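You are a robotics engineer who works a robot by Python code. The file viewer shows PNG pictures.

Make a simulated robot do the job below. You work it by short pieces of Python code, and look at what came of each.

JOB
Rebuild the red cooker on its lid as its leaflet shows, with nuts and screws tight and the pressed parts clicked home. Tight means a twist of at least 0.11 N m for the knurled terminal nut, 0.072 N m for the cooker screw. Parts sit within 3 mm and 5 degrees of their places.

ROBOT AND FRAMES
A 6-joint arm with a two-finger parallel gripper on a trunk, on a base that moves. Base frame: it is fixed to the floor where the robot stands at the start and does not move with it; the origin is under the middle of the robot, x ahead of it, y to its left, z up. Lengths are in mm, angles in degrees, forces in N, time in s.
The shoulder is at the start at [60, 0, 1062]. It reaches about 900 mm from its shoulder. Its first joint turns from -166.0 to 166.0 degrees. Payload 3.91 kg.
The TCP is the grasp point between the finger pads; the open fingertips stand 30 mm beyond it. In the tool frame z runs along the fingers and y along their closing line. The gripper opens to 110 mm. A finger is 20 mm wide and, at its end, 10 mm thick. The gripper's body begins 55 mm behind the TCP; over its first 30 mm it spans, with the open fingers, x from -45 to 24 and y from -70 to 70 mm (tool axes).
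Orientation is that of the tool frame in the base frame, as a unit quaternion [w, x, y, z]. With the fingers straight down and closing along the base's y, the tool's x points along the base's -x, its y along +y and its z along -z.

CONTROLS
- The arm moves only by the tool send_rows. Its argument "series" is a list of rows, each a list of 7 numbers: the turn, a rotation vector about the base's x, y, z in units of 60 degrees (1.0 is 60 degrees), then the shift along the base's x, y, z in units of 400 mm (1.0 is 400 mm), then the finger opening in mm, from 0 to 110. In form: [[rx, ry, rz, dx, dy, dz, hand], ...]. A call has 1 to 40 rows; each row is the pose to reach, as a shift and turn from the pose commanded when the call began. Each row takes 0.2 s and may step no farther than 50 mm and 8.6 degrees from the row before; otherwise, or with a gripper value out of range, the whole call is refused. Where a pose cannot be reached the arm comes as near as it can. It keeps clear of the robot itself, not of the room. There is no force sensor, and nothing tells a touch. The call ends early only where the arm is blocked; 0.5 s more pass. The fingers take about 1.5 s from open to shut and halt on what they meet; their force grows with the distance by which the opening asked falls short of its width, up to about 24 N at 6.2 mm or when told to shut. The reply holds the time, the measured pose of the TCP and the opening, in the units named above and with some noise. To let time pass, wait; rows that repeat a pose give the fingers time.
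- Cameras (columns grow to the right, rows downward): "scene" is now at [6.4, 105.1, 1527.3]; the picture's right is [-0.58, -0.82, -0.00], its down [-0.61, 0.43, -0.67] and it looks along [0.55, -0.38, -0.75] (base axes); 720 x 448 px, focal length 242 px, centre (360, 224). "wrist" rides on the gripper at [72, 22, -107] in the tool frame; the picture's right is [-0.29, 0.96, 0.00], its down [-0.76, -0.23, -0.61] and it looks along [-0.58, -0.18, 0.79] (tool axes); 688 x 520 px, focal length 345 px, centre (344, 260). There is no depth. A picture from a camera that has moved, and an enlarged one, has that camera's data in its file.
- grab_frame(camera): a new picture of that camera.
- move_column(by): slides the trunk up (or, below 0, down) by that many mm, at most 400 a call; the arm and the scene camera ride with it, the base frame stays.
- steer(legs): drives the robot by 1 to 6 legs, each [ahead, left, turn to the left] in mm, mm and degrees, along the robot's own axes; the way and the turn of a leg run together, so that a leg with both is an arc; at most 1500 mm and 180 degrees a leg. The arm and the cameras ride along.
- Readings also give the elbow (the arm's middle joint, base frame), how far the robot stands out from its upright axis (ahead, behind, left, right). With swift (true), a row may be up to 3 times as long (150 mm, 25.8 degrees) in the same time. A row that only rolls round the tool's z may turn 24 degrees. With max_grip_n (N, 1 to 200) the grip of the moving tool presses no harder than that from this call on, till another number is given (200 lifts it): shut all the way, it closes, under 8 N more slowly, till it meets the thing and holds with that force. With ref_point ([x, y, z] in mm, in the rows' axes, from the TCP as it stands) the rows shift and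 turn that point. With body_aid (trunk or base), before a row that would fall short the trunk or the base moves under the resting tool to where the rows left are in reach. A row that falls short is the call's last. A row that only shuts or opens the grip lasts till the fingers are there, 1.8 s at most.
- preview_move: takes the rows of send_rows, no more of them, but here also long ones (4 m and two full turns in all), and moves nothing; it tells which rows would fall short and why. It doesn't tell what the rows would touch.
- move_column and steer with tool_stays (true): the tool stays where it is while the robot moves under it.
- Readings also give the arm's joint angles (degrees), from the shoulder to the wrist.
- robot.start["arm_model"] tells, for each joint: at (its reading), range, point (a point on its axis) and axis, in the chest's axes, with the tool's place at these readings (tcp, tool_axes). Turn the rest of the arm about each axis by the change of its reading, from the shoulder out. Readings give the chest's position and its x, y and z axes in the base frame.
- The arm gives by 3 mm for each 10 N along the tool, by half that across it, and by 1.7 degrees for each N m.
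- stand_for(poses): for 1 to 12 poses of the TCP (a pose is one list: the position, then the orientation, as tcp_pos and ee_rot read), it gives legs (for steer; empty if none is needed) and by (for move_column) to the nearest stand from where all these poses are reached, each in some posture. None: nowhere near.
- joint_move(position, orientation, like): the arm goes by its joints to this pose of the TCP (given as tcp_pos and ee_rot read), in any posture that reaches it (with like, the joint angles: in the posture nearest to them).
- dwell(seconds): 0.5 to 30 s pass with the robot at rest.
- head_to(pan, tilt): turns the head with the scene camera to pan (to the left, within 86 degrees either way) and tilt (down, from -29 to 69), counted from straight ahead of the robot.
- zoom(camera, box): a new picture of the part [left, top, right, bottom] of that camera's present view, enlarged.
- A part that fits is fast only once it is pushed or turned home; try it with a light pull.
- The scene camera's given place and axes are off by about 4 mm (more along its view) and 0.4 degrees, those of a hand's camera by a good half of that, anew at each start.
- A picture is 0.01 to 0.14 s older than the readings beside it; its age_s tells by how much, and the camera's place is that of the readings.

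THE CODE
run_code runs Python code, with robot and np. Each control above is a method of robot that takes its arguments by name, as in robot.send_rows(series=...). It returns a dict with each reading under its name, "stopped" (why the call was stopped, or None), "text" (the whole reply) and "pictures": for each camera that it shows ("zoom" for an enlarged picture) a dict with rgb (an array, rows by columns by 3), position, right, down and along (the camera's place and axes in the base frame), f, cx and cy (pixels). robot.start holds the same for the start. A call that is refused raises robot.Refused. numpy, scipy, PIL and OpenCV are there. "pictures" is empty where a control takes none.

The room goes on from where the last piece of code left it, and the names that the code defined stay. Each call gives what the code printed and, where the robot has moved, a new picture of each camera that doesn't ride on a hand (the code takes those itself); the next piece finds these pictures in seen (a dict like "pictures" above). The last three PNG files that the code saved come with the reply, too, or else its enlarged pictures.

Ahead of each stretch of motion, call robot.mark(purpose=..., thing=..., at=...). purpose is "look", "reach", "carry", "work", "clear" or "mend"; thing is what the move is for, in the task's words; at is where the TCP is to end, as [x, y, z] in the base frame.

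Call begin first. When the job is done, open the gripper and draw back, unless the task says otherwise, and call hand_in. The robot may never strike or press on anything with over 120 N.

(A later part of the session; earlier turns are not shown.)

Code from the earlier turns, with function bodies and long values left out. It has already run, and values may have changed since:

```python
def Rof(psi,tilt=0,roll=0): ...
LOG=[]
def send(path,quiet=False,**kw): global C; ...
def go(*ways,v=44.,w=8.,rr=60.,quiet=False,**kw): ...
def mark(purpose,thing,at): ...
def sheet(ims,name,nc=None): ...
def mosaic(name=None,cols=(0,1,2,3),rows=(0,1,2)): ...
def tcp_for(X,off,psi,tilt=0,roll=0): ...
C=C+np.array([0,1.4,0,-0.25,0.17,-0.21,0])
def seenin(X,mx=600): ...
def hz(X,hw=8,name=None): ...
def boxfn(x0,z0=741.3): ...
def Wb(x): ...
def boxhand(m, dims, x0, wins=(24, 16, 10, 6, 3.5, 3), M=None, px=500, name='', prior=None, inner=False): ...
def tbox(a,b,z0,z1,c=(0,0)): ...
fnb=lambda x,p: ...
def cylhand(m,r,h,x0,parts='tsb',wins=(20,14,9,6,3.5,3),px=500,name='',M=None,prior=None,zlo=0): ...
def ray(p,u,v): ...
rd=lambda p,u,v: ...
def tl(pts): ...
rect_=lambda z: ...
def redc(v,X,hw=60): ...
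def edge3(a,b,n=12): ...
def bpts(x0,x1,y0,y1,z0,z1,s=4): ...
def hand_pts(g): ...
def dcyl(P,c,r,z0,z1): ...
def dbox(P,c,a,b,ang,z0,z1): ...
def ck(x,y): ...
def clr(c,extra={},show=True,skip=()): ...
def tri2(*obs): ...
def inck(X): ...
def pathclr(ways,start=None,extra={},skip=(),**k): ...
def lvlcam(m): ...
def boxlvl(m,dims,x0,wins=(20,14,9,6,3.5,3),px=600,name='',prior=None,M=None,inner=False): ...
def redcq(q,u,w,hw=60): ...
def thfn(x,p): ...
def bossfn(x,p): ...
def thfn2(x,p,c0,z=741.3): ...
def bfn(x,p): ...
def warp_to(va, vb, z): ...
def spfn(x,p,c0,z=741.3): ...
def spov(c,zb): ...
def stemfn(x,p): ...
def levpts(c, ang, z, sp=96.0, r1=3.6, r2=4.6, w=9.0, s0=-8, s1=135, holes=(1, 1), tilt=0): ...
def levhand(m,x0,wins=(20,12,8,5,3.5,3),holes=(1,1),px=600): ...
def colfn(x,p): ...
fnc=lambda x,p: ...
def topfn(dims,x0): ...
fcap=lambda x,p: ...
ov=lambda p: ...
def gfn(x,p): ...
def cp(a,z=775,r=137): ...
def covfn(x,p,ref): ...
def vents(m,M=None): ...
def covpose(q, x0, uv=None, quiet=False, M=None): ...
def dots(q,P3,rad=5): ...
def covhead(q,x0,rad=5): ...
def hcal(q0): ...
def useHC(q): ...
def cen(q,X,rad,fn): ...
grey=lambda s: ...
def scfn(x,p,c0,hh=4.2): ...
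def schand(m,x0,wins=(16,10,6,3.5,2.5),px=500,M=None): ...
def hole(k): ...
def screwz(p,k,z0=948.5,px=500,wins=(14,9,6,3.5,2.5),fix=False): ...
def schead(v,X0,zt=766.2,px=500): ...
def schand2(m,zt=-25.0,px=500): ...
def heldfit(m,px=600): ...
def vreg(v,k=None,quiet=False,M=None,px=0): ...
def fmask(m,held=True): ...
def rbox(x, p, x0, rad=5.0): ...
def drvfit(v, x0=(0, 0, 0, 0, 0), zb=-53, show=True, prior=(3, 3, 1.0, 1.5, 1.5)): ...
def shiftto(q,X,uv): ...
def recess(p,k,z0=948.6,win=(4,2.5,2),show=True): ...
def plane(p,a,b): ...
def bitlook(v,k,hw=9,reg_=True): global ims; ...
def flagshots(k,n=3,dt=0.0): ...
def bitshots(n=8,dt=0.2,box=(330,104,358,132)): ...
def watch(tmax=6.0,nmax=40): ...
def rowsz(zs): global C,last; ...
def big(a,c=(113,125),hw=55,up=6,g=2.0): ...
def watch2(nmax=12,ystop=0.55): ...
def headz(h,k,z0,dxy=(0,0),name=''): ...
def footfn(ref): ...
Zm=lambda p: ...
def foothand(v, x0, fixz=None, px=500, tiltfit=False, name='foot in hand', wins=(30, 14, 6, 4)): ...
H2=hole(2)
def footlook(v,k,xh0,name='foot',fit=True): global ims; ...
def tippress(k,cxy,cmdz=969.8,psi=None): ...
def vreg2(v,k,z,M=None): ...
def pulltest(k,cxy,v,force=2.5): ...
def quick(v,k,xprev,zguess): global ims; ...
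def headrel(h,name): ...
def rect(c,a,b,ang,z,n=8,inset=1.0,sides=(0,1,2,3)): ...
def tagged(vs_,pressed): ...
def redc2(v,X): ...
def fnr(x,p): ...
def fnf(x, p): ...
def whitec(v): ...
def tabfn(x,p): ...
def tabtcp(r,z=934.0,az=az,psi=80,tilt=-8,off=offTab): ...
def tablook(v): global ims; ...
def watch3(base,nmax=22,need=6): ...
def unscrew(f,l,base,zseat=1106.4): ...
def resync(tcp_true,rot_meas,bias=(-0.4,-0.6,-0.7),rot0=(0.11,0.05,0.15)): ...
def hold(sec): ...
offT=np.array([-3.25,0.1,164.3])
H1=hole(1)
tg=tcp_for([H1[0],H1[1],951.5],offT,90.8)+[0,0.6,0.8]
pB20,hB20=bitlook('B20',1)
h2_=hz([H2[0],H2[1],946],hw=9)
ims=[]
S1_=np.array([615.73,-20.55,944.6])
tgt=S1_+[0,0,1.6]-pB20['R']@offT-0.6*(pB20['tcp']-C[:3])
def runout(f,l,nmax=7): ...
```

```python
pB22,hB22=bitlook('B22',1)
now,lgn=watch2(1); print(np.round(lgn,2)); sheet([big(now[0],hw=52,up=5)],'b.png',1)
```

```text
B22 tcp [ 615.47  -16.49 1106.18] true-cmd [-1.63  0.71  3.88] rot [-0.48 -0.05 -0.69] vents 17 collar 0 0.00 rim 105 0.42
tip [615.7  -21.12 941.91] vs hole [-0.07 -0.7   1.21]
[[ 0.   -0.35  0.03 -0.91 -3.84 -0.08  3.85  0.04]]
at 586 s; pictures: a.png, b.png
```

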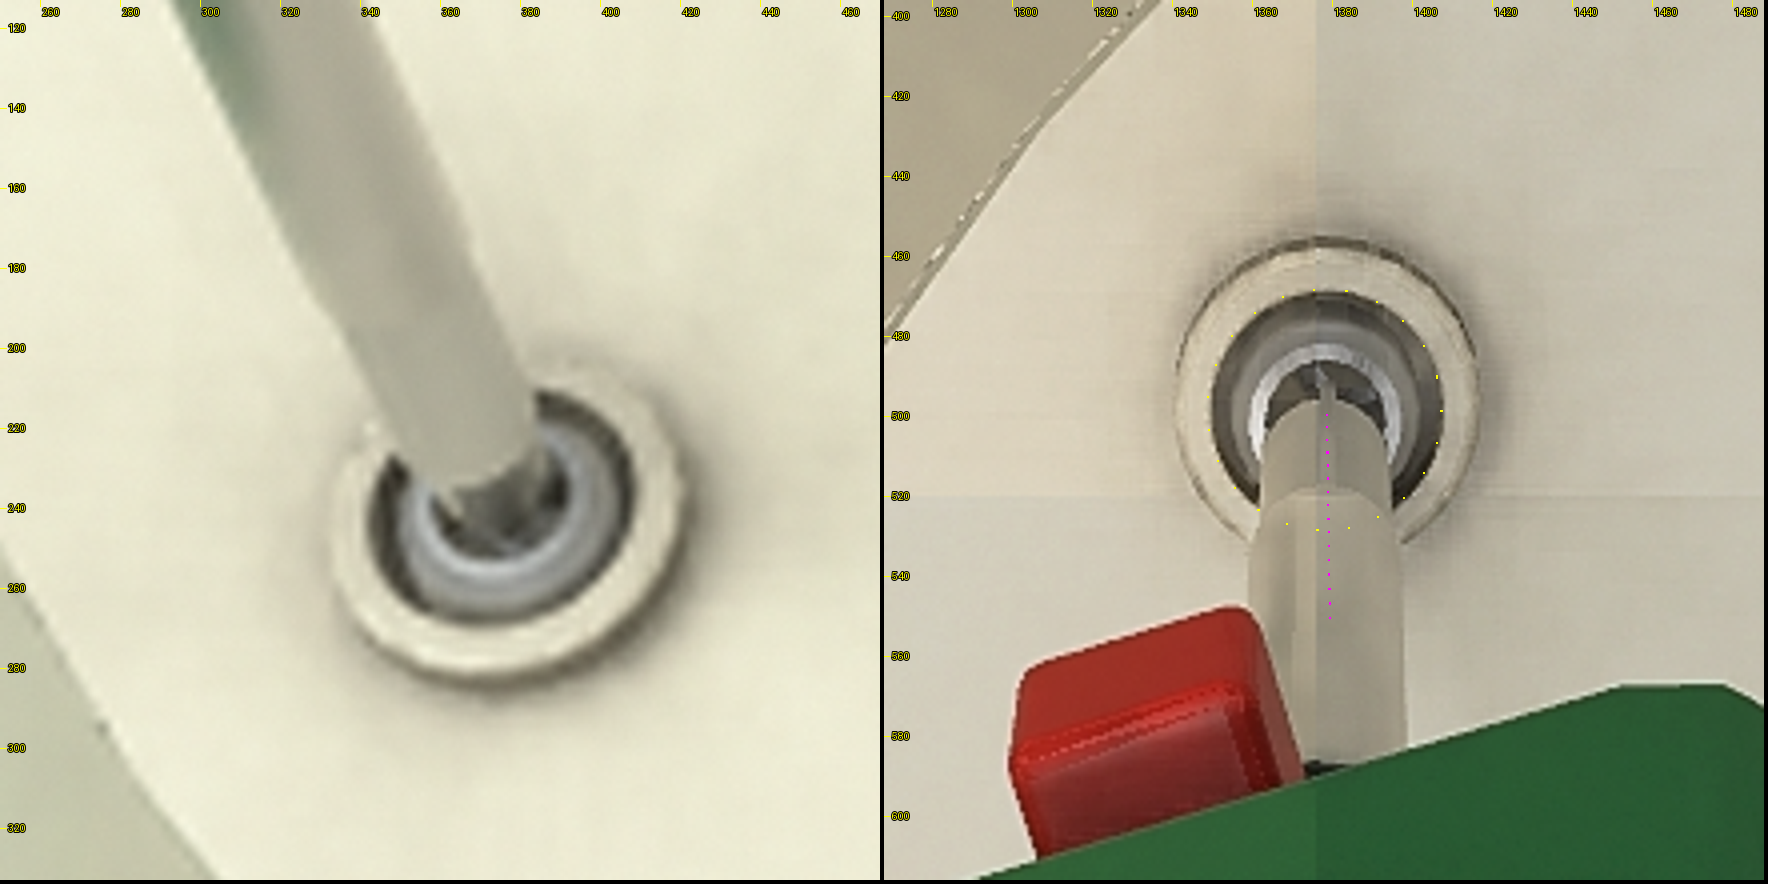

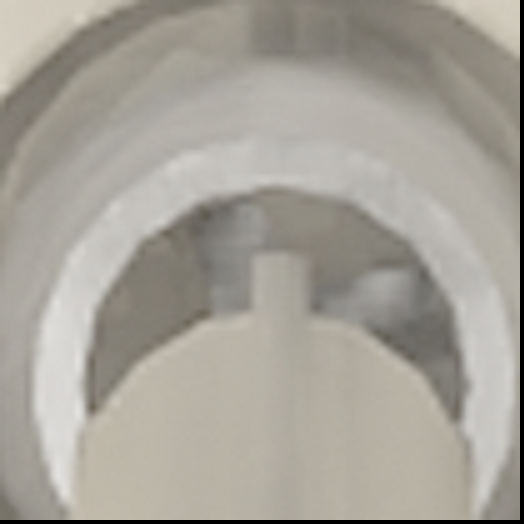

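```python
resync(pB22['tcp'],pB22['rot'],bias=(-0.8,0.1,-0.4),rot0=(-0.19,0.1,0.15))
def aboutTip(tipxy,z,psis):
    out=[]
    for ps_ in psis:
        o=Rof(ps_,0,0)@offT; out.append(np.array([tipxy[0]-o[0],tipxy[1]-o[1],z,ps_,0,0,C[6]]))
    return out
tipc=np.array([615.73+0.8+0.25,-20.55-0.1+0.55]); print(tipc,(C[:3]+Rof(*C[3:6])@offT))
send(aboutTip(tipc,1104.7,np.r_[np.linspace(93,113,4),np.linspace(116,151,12)]))
pB23,hB23=bitlook('B23',1)
now,lgn=watch2(1); print(np.round(lgn,2)); sheet([big(now[0],hw=52,up=5)],'b.png',1)
```

```text
C [ 616.27  -16.59 1106.58   89.96   -0.29   -0.15   30.  ]
[616.78 -20.1 ] [616.78 -20.68 942.3 ]
t 589.7 cmd [ 613.89  -18.61 1104.7   151.      0.      0.     30.  ] | err [ 1.24 -0.51  0.9 ] rot [-0.11  0.23 -0.56] | w 41.9 | j [-44.8, 12.4, 0.0, 92.0, 0.0, 75.7, 74.6] | trunk 88.0 | stop None
B23 tcp [ 613.03  -19.13 1105.43] true-cmd [-0.86 -0.52  0.73] rot [-0.13 -0.03 -0.25] vents 3 collar 0 0.00 rim 96 0.26
tip [616.   -21.02 941.13] vs hole [ 0.23 -0.6   0.43]
[[ 0.   -0.28  0.15 -0.4  -1.06 -1.45 -0.37  0.04]]
at 590 s; pictures: scene, a.png, b.png
```

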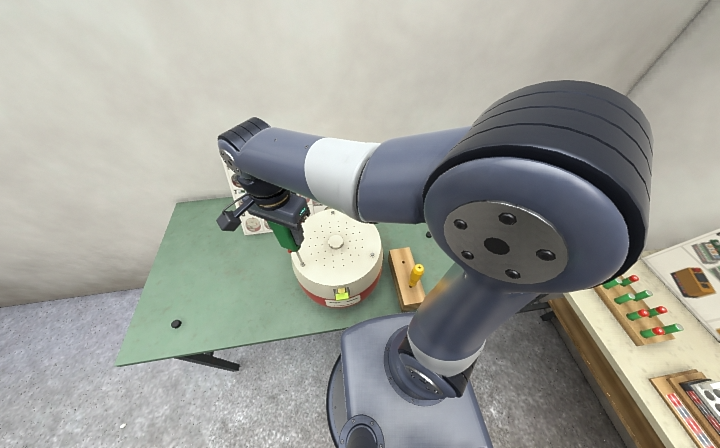

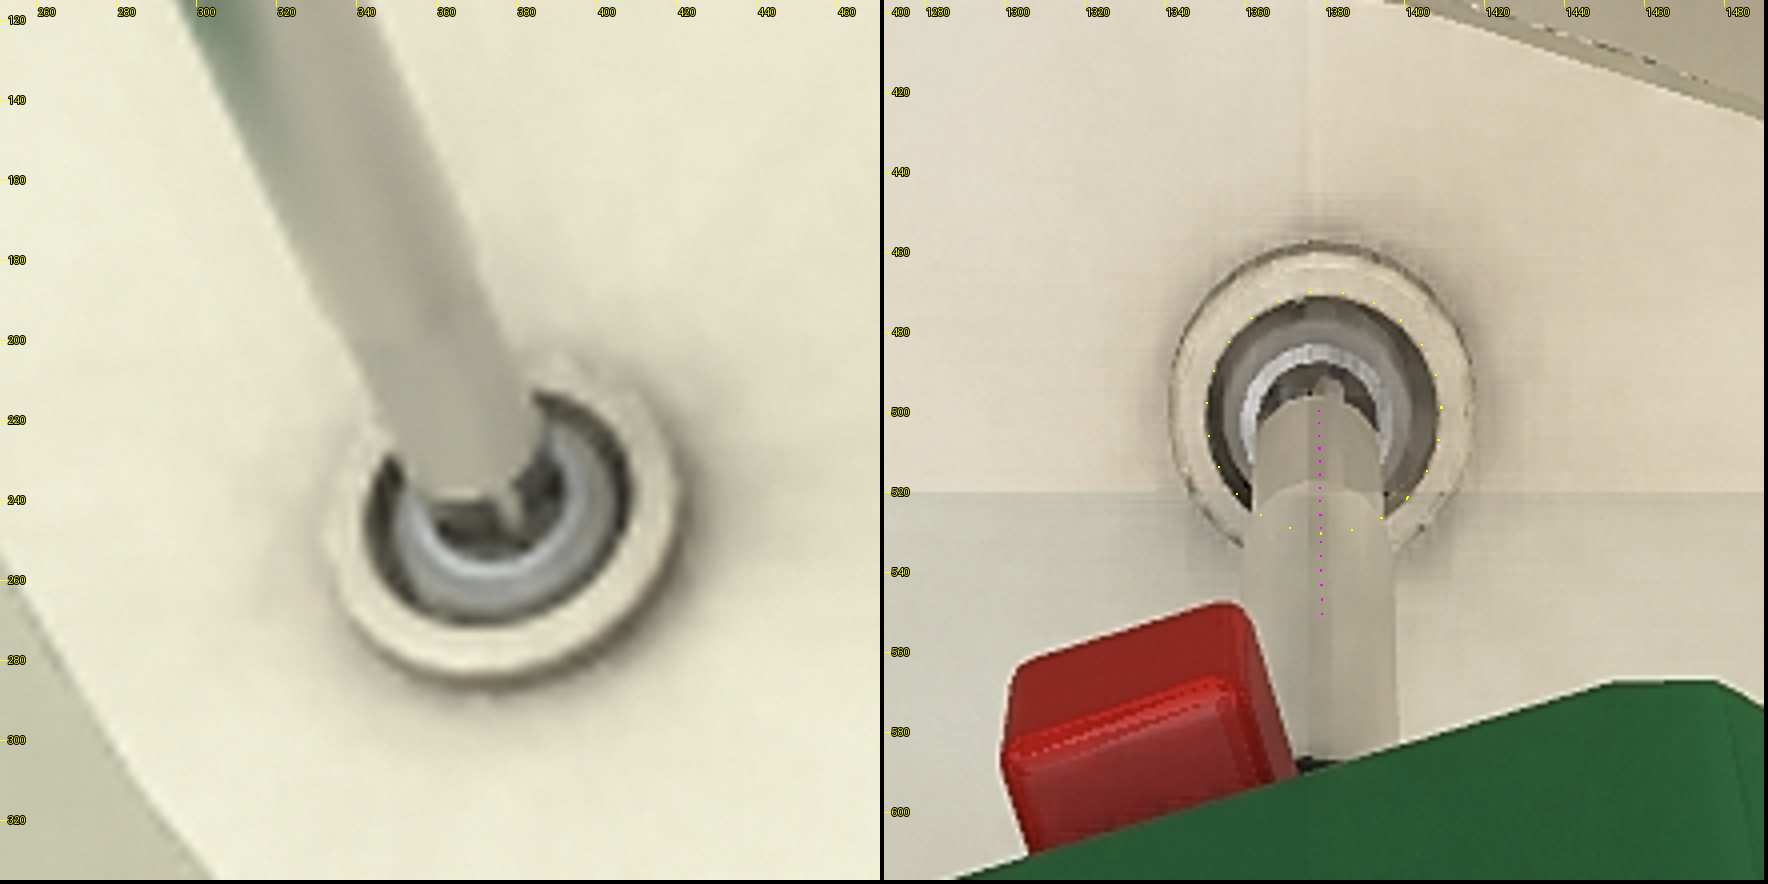

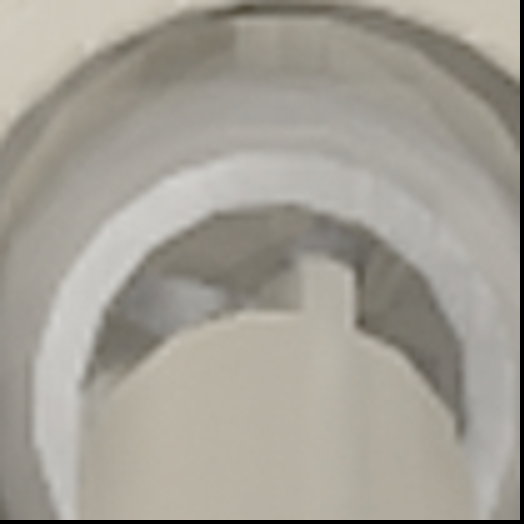

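```python
send(aboutTip(tipc,1104.7,np.linspace(155,176,6)))
now,lgn=watch2(1); print(np.round(lgn,2)); sheet([big(now[0],hw=52,up=5)],'b.png',1)
def runout2(nmax=5):
    go(dict(z=1102.3,v=2.5))
    done=False
    for i in range(nmax):
        hold(1.6); dz=LOG[-1][1][2]-C[2]
        if dz>6.0: done=True; break
    if done: go(dict(z=1105.3,v=0.5)); print('z at the end',LOG[-1][1][2])
    go(dict(z=1120,v=5)); return done
if lgn[0,3]>-0.62:
    print(runout2())
    H=hole(1); h1_=hz([H[0],H[1],946],hw=9); ims=[]; headz(h1_,1,948.4,name='1 out'); sheet(ims,'c.png',1)
```

```text
t 591.2 cmd [ 613.53  -19.97 1104.7   176.      0.      0.     30.  ] | err [-1.21 -0.92  1.  ] rot [-0.02  0.11 -0.43] | w 41.9 | j [-44.8, 12.1, 0.0, 92.4, 0.0, 75.5, 49.5] | trunk 88.0 | stop None
[[ 0.   -0.19 -0.01 -0.19 -2.17  0.26  1.01  0.04]]
t 591.8 cmd [ 613.53  -19.97 1102.3   176.      0.      0.     30.  ] | err [-1.03 -0.38  3.  ] rot [-0.2  -0.16 -0.43] | w 41.9 | j [-45.1, 12.2, 0.0, 92.3, -0.3, 75.5, 50.0] | trunk 88.0 | stop None
t 593.5 cmd [ 613.53  -19.97 1102.3   176.      0.      0.     30.  ] | err [-1.57 -0.2   5.3 ] rot [ 0.02 -0.11  0.04] | w 41.9 | j [-45.0, 12.0, 0.0, 92.1, -0.2, 75.8, 49.4] | trunk 88.0 | stop None
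t 595.2 cmd [ 613.53  -19.97 1102.3   176.      0.      0.     30.  ] | err [-1.93  0.29  8.1 ] rot [-0.07 -0.25  0.04] | w 41.9 | j [-45.0, 11.9, 0.0, 91.9, -0.2, 76.0, 49.4] | trunk 88.0 | stop None
t 597.0 cmd [ 613.53  -19.97 1105.3   176.      0.      0.     30.  ] | err [-0.33  0.66  4.3 ] rot [0.   0.   0.04] | w 41.9 | j [-44.9, 12.0, 0.0, 91.8, -0.1, 76.2, 49.2] | trunk 88.0 | stop None
z at the end 1109.6
t 598.5 cmd [ 613.53  -19.97 1120.    176.      0.      0.     30.  ] | err [-1.44 -0.25  1.1 ] rot [ 0.   0.  -0.1] | w 41.9 | j [-44.9, 11.4, 0.0, 90.6, 0.0, 78.1, 49.3] | trunk 88.0 | stop None
True
collar [616.81 -21.41] inl 41/42 med 0.26
1 out recess [947.88   0.  ] inl 40/40 med 0.49
at 598 s; pictures: scene, b.png, c.png
```

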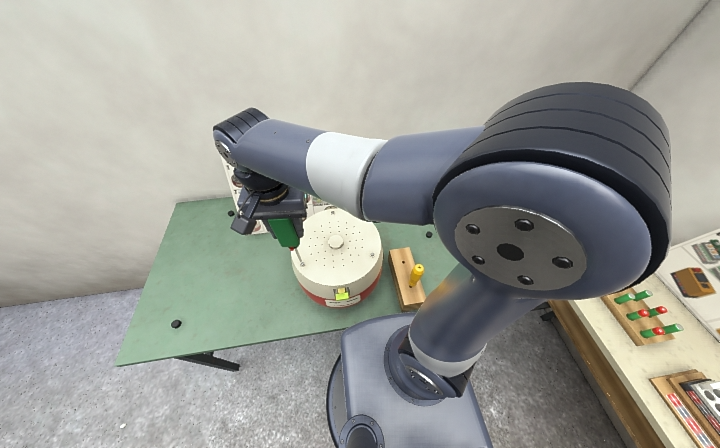

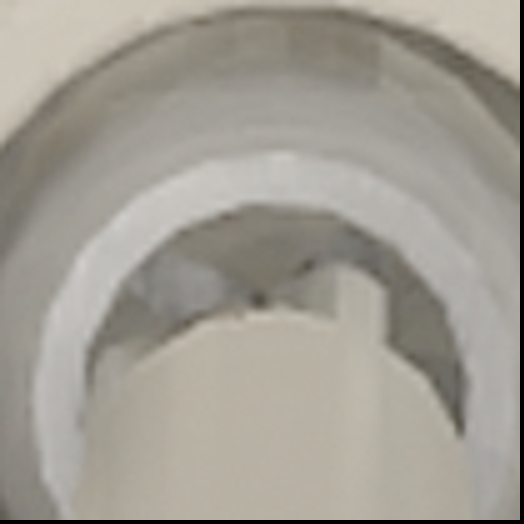

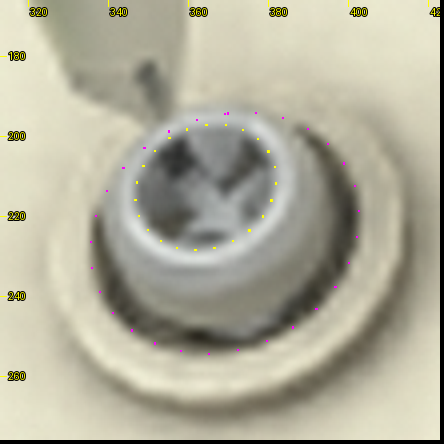

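```python
H0=hole(0); tg=tcp_for([H0[0],H0[1],951.5],offT,75)+[0.6,0,1.2]; print(tg)
mark('mend','cooker screw',tg)
ways=[dict(z=1134,v=16),dict(f=tg[0],l=tg[1],z=1134,psi=75),dict(z=tg[2],v=12)]
go(*ways,rr=12,w=20) if False else go(*ways,rr=12)
pB24,hB24=bitlook('B24',0)
```

```text
[ 783.33 -109.85 1117.  ]
t 602.1 cmd [ 783.33 -109.85 1117.     75.      0.      0.     30.  ] | err [-0.49  2.11 -1.3 ] rot [-0.27  0.22  0.16] | w 41.9 | j [-21.5, 26.0, 0.0, 72.7, -0.1, 81.6, 126.6] | trunk 88.0 | stop None
B24 tcp [ 782.02 -107.96 1116.31] true-cmd [-1.32  1.89 -0.69] rot [-0.28  0.26  0.5 ] vents 20 collar 0 0.00 rim 135 0.41
tip [ 780.57 -111.95  952.03] vs hole [-1.42  1.06 11.33]
at 602 s; pictures: scene, a.png
```

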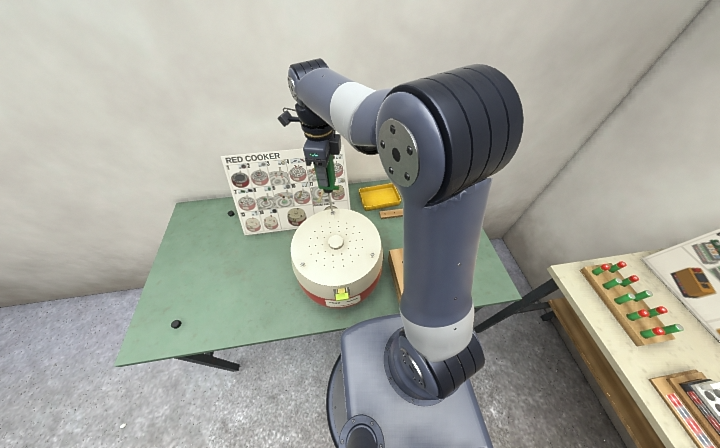

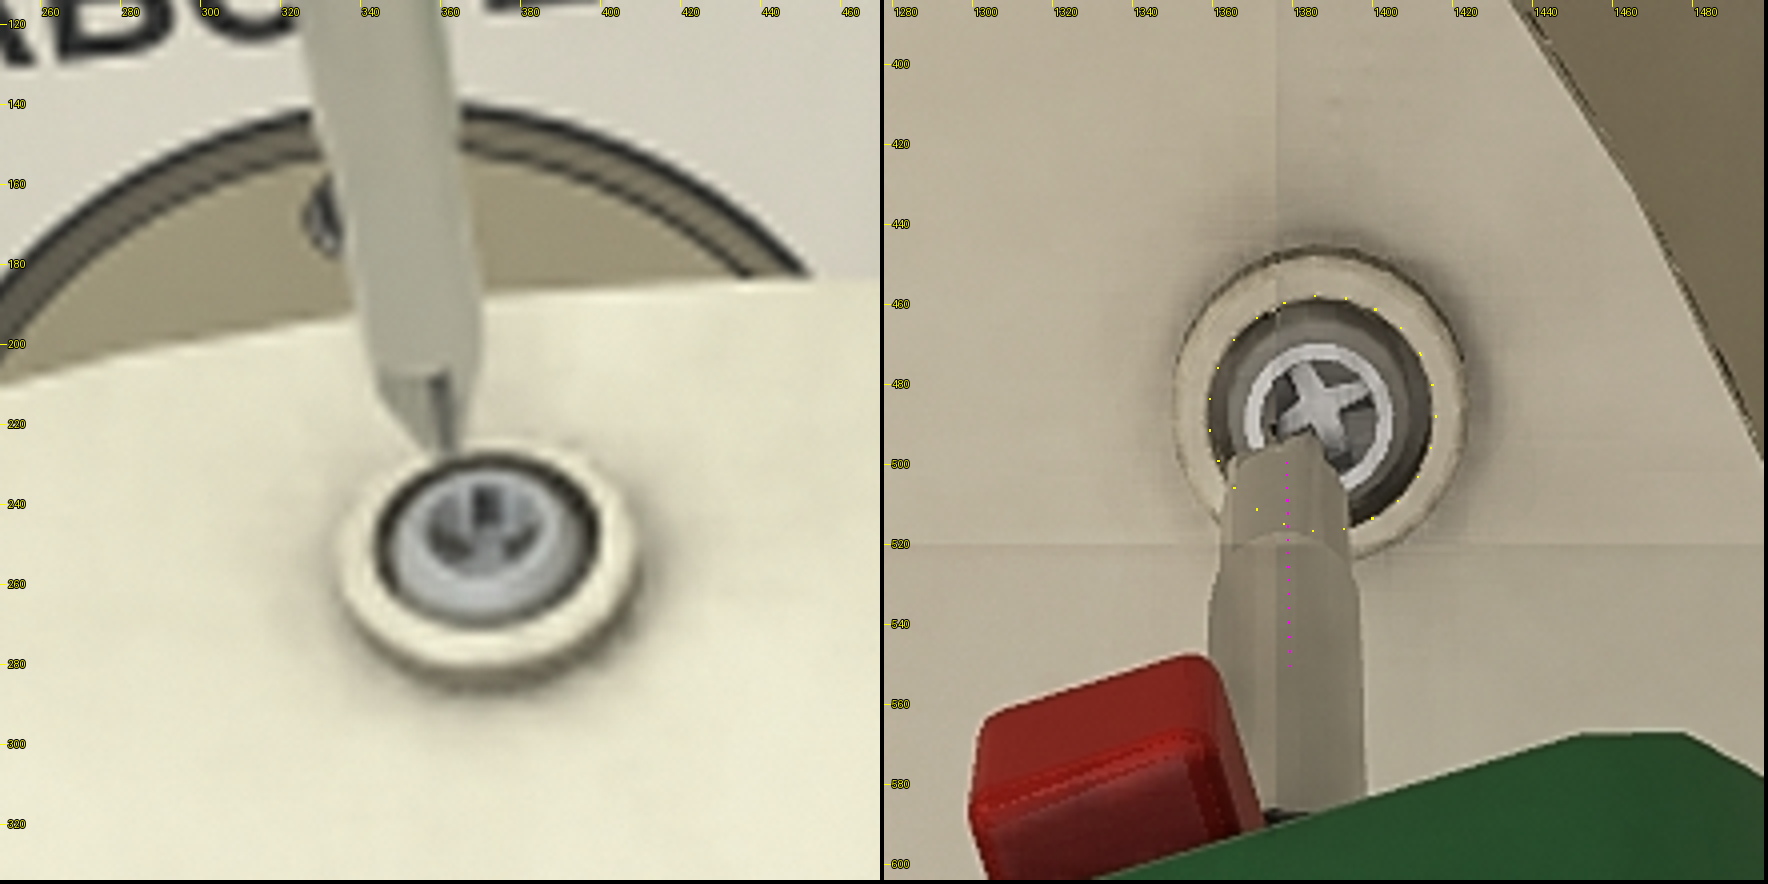

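```python
tipc=(C[:3]+Rof(*C[3:6])@offT)[:2]+[0.9,-0.5]
zs_=np.linspace(1116,1111.6,6); send([aboutTip(tipc,z_,[ps_])[0] for z_,ps_ in zip(zs_,np.linspace(82,117,6))])
pB25,hB25=bitlook('B25',0)
```

```text
t 604.3 cmd [ 781.92 -110.66 1111.6   117.      0.      0.     30.  ] | err [ 0.14 -0.39  1.1 ] rot [-0.4   0.25 -0.49] | w 41.9 | j [-21.3, 26.0, 0.0, 73.4, -0.1, 80.9, 85.1] | trunk 88.0 | stop None
B25 tcp [ 781.46 -109.64 1112.06] true-cmd [-0.46  1.03  0.46] rot [-0.24  0.34 -0.16] vents 34 collar 0 0.00 rim 92 0.49
tip [ 782.03 -113.19  947.76] vs hole [ 0.05 -0.18  7.06]
at 604 s; pictures: scene, a.png
```

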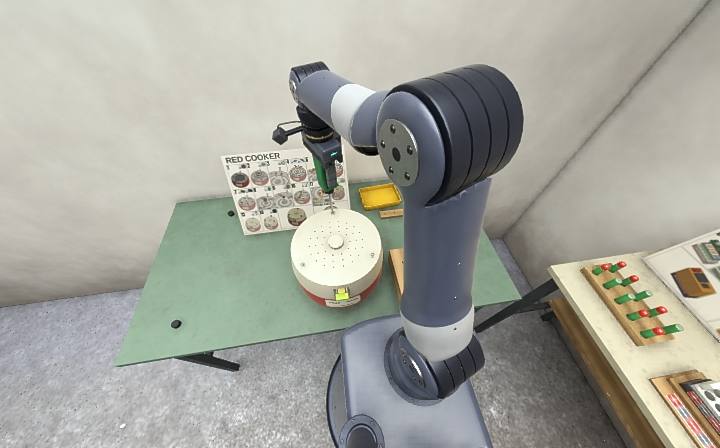

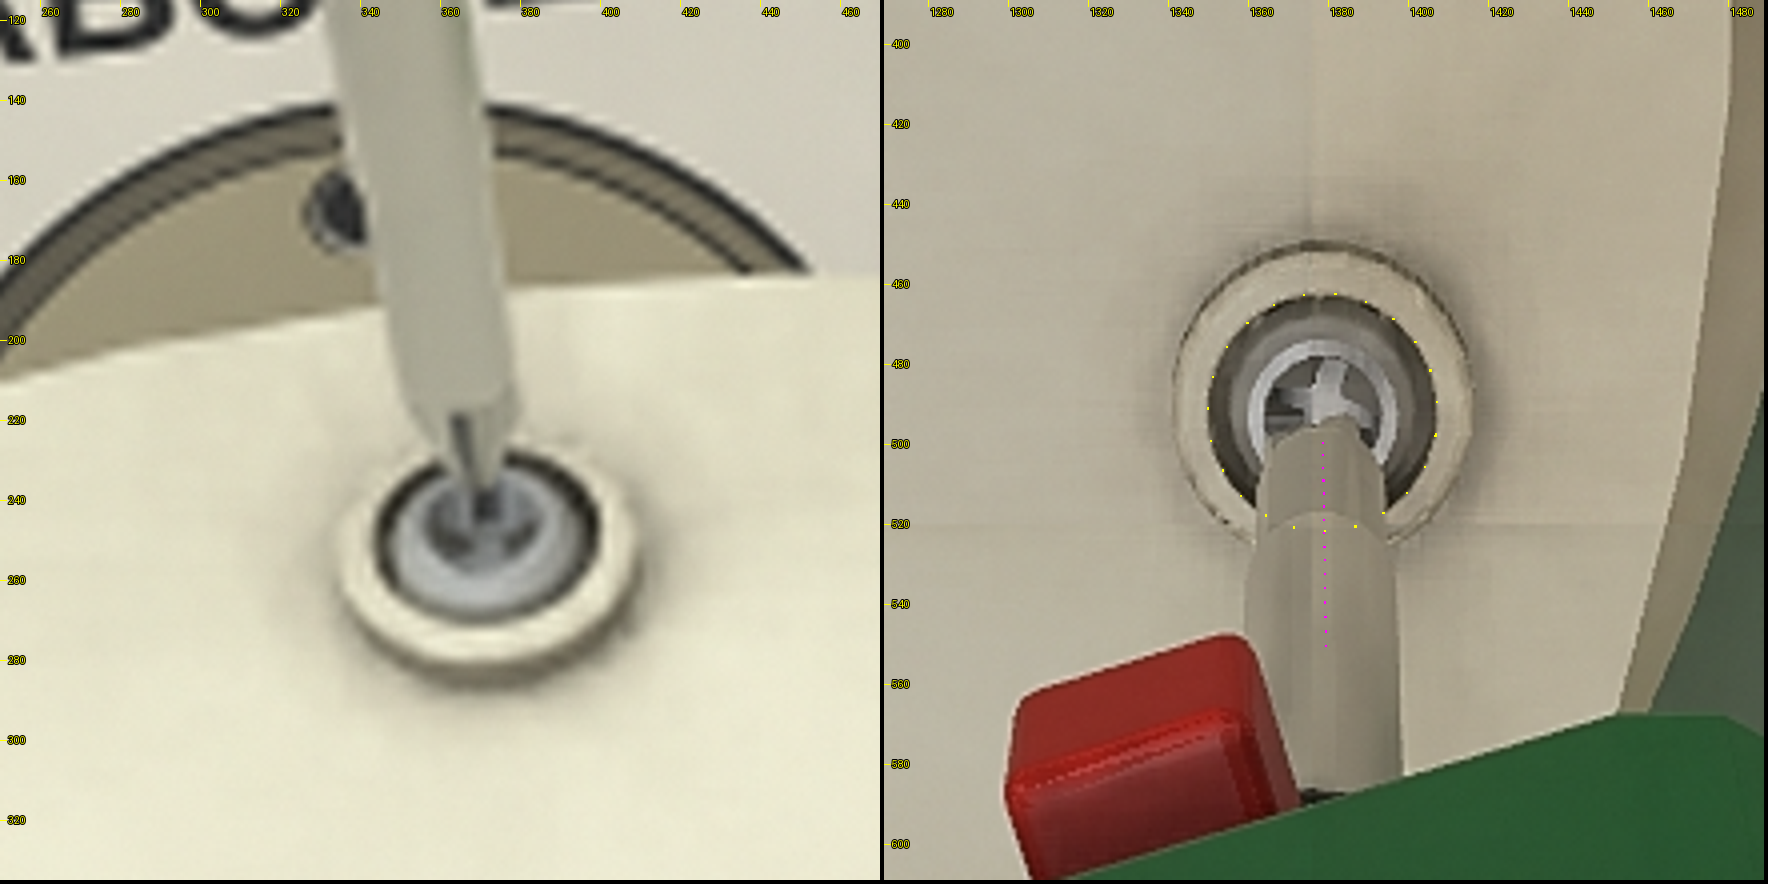

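```python
send([aboutTip(tipc,z_,[117])[0] for z_ in (1109,1106.5,1104.5)]+aboutTip(tipc,1104.5,np.linspace(120,202,22)))
now,lgn=watch2(1); print(np.round(lgn,2)); sheet([big(now[0],hw=52,up=5)],'b.png',1)
pB26,hB26=bitlook('B26',0)
```

```text
t 609.6 cmd [ 780.51 -114.82 1104.5   202.      0.      0.     30.  ] | err [ 0.47 -1.83  1.8 ] rot [ 0.26 -0.01 -0.62] | w 41.9 | j [-20.6, 25.5, 0.0, 75.2, 0.4, 79.2, -0.6] | trunk 88.0 | stop None
[[ 0.    0.06  0.09 -0.39 -1.08 -0.7   0.6   0.04]]
B26 tcp [ 780.14 -114.64 1105.33] true-cmd [-0.37  0.19  0.83] rot [ 0.19  0.27 -0.39] vents 12 collar 0 0.00 rim 63 0.50
tip [ 782.35 -112.81  941.02] vs hole [0.36 0.2  0.32]
at 610 s; pictures: scene, b.png, a.png
```

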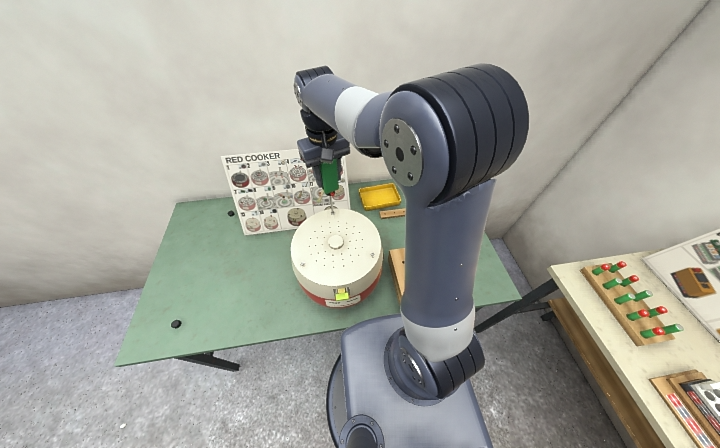

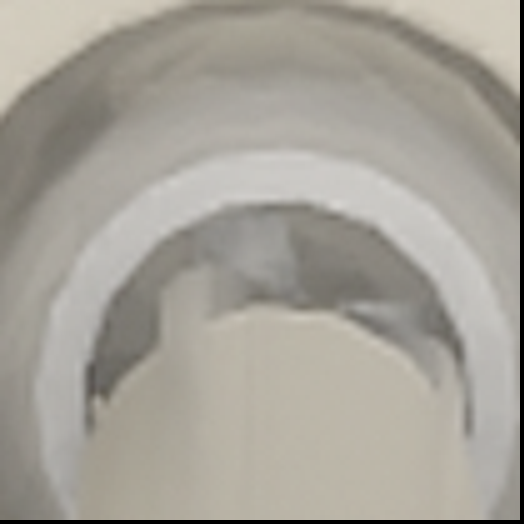

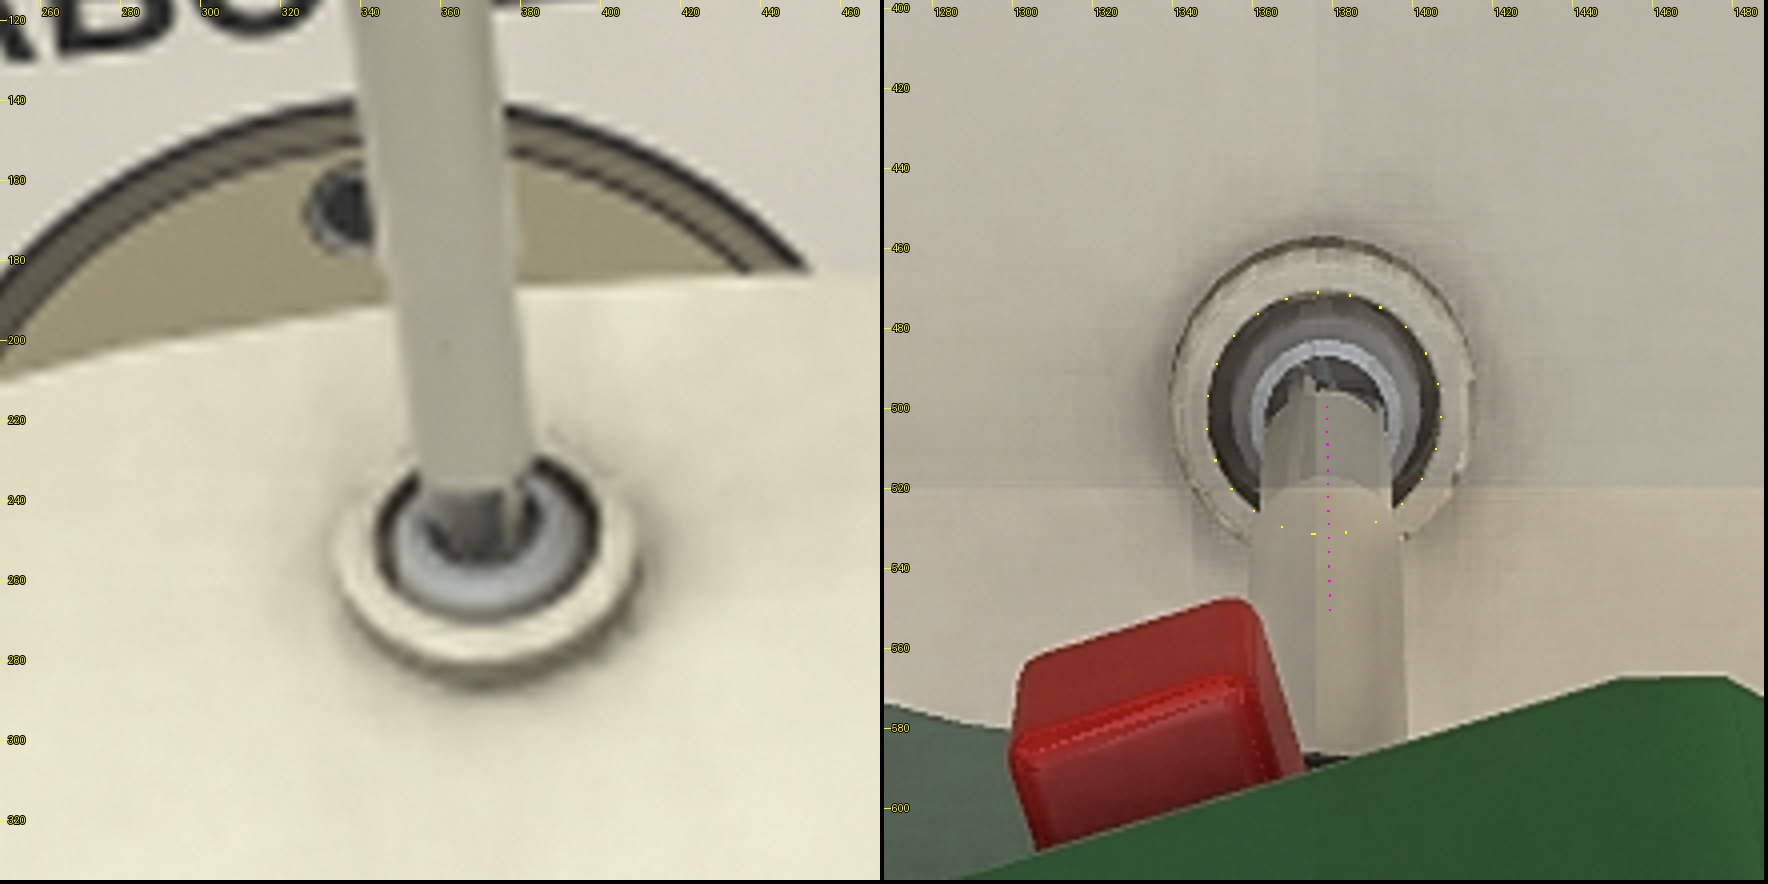

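```python
send(aboutTip(tipc,1104.5,np.linspace(206,235,8)))
now,lgn=watch2(1); print(np.round(lgn,2)); sheet([big(now[0],hw=52,up=5)],'b.png',1)
C[2]=C[2]
print(runout2())
H=hole(0); h0_=hz([H[0],H[1],946],hw=9); ims=[]; headz(h0_,0,948.6,name='0 out'); sheet(ims,'c.png',1)
```

```text
t 611.5 cmd [ 781.7  -116.23 1104.5   235.      0.      0.     30.  ] | err [0.48 0.08 2.  ] rot [ 0.1   0.24 -0.82] | w 41.9 | j [-20.5, 25.7, 0.0, 75.0, 0.3, 79.4, -33.6] | trunk 88.0 | stop None
[[ 0.    0.13  0.12 -0.61 -1.69 -0.33  1.28  0.04]]
t 612.0 cmd [ 781.7  -116.23 1102.3   235.      0.      0.     30.  ] | err [0.57 0.12 4.2 ] rot [ 0.18  0.31 -0.93] | w 41.9 | j [-20.5, 25.7, 0.0, 74.9, 0.3, 79.4, -33.5] | trunk 88.0 | stop None
t 613.7 cmd [ 781.7  -116.23 1102.3   235.      0.      0.     30.  ] | err [-1.52 -1.06  4.3 ] rot [ 0.26  0.23 -0.46] | w 41.9 | j [-20.4, 25.7, 0.0, 74.9, 0.3, 79.4, -33.9] | trunk 88.0 | stop None
t 615.4 cmd [ 781.7  -116.23 1102.3   235.      0.      0.     30.  ] | err [-0.72 -0.87  6.1 ] rot [ 0.26  0.23 -0.46] | w 41.9 | j [-20.4, 25.6, 0.0, 74.7, 0.3, 79.7, -33.9] | trunk 88.0 | stop None
t 617.4 cmd [ 781.7  -116.23 1105.3   235.      0.      0.     30.  ] | err [-1.34 -1.64  4.9 ] rot [ 0.5   0.13 -0.34] | w 41.9 | j [-20.3, 25.4, 0.0, 74.7, 0.5, 79.8, -34.1] | trunk 88.0 | stop None
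z at the end 1110.2
t 618.8 cmd [ 781.7  -116.23 1120.    235.      0.      0.     30.  ] | err [-0.71 -1.54  1.3 ] rot [ 0.09  0.08 -0.34] | w 41.9 | j [-20.4, 25.1, 0.0, 73.3, 0.2, 81.7, -33.9] | trunk 88.0 | stop None
True
collar [ 782.41 -114.4 ] inl 40/41 med 0.25
0 out recess [948.81   0.23] inl 30/32 med 0.27
at 619 s; pictures: scene, b.png, c.png
```

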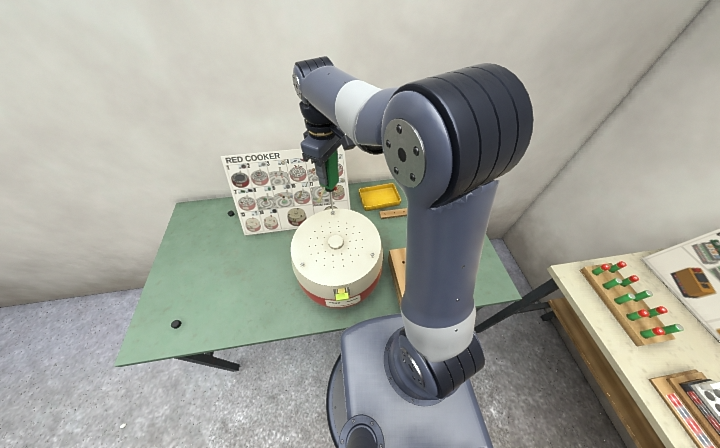

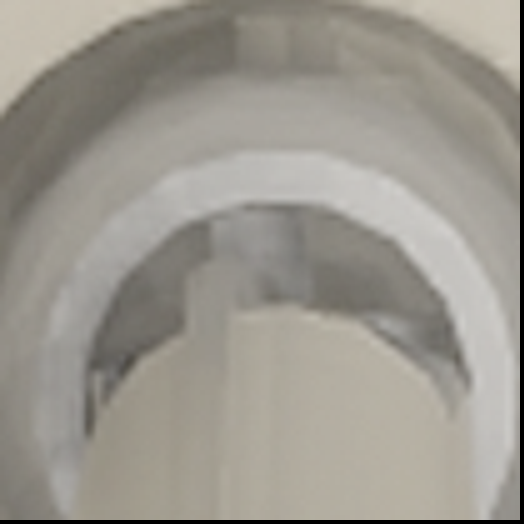

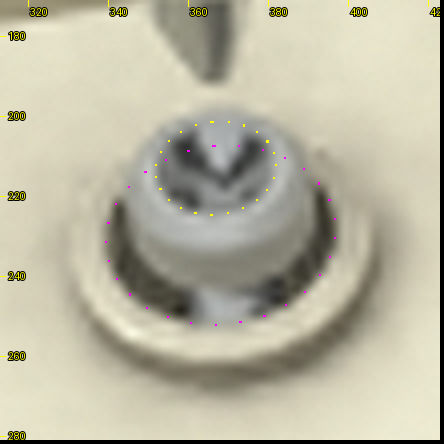

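```python
import dis
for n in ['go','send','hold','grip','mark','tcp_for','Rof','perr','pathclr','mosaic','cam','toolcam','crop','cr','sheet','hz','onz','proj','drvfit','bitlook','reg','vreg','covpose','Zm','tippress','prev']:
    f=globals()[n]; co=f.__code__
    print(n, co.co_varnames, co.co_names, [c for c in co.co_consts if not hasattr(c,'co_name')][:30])
V=mosaic('m.png')
print(type(V), V.keys() if hasattr(V,'keys') else len(V))
```

```text
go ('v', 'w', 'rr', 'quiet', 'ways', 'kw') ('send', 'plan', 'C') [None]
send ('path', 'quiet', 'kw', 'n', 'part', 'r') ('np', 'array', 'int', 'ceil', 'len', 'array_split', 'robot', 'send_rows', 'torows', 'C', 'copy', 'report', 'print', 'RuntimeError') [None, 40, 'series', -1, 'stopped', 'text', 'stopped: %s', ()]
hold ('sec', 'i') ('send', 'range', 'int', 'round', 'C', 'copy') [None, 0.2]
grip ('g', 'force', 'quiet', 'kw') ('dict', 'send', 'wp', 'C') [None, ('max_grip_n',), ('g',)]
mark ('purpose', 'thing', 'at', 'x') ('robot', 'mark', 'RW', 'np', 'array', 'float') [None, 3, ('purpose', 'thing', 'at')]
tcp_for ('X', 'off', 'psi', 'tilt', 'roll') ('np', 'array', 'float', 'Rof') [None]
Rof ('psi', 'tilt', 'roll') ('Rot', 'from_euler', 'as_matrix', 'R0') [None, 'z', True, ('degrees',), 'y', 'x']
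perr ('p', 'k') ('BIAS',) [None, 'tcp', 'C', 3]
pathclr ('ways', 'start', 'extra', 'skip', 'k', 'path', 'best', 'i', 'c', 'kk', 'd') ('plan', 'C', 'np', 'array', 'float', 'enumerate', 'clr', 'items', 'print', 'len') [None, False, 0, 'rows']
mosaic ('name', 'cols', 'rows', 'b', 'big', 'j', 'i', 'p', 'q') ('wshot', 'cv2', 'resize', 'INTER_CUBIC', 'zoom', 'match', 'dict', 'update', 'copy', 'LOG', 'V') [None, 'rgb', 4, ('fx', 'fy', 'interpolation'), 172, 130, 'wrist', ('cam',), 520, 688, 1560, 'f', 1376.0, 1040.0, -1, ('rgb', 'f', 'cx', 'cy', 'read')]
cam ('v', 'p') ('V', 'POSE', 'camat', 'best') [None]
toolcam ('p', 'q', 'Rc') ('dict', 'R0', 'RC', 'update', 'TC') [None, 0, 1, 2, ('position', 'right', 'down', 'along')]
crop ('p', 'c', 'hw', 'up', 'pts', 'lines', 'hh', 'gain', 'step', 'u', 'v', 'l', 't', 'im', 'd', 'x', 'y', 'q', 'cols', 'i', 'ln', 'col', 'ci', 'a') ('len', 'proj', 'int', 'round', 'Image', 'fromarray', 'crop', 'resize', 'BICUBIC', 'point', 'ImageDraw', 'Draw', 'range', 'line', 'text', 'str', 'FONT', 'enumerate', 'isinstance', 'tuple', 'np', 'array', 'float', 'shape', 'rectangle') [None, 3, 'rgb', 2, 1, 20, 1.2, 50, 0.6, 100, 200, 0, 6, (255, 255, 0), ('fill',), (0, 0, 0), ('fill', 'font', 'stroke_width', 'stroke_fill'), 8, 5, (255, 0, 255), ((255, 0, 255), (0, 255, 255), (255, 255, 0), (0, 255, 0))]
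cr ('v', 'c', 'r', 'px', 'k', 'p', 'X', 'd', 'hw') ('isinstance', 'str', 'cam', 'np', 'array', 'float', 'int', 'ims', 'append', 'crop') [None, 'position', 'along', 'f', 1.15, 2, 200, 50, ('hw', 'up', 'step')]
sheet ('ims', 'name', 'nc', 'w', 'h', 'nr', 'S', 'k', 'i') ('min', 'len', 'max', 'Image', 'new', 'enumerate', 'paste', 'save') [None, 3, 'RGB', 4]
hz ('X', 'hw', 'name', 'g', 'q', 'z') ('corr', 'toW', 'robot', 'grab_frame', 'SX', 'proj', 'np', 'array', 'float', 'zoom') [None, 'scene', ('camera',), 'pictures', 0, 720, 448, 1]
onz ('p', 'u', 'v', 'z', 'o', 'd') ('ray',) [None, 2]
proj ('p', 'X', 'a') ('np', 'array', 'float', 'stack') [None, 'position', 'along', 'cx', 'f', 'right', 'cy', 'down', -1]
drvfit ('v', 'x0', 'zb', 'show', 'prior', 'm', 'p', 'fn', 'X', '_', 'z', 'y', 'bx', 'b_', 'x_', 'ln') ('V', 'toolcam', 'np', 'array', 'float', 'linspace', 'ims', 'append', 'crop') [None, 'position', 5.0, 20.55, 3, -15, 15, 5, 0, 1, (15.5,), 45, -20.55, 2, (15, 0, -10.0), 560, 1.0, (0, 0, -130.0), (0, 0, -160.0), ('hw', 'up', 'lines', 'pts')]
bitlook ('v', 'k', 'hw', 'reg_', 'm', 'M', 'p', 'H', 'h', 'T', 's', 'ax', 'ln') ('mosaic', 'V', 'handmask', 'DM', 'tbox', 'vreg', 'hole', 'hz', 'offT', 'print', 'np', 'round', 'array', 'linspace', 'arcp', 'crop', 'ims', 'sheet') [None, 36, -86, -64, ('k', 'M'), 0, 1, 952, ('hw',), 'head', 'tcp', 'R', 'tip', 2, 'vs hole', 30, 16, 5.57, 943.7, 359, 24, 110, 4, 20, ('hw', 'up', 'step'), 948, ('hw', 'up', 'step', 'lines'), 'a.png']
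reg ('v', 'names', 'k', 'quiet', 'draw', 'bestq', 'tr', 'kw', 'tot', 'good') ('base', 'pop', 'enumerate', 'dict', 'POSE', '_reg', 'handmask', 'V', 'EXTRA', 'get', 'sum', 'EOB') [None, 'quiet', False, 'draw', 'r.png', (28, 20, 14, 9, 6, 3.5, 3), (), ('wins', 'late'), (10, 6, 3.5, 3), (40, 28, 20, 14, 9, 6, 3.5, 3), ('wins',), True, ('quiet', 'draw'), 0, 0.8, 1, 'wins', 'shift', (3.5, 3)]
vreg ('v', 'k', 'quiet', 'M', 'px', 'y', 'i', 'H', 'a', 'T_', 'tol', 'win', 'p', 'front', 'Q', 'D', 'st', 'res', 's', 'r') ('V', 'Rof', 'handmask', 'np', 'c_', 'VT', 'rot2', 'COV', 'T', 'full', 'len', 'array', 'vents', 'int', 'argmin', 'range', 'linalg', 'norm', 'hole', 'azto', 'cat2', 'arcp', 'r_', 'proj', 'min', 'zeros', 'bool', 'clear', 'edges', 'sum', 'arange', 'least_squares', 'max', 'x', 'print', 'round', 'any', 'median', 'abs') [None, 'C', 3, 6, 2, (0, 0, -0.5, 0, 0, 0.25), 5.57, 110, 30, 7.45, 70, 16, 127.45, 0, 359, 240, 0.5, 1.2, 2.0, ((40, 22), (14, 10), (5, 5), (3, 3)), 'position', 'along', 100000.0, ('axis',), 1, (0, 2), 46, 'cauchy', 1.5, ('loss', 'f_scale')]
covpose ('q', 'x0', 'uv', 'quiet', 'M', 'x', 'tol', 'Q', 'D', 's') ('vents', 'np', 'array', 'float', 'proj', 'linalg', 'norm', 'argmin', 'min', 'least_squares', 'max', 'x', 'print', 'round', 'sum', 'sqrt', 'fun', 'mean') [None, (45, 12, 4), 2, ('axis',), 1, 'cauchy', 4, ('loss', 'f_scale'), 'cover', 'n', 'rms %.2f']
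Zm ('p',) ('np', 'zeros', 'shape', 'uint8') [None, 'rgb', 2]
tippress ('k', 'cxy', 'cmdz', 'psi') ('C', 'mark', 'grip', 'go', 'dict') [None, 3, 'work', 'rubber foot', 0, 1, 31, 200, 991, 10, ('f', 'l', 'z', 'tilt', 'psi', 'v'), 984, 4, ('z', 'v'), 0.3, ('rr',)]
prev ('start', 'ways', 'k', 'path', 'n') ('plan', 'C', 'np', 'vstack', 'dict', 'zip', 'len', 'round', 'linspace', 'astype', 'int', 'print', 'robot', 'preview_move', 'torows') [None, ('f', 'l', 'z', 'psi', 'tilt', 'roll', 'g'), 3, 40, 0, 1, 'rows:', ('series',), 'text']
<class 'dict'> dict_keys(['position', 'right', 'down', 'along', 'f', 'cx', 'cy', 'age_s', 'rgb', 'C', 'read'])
at 619 s; pictures: 3998_zoom.png, 3999_zoom.png, 4000_zoom.png
```

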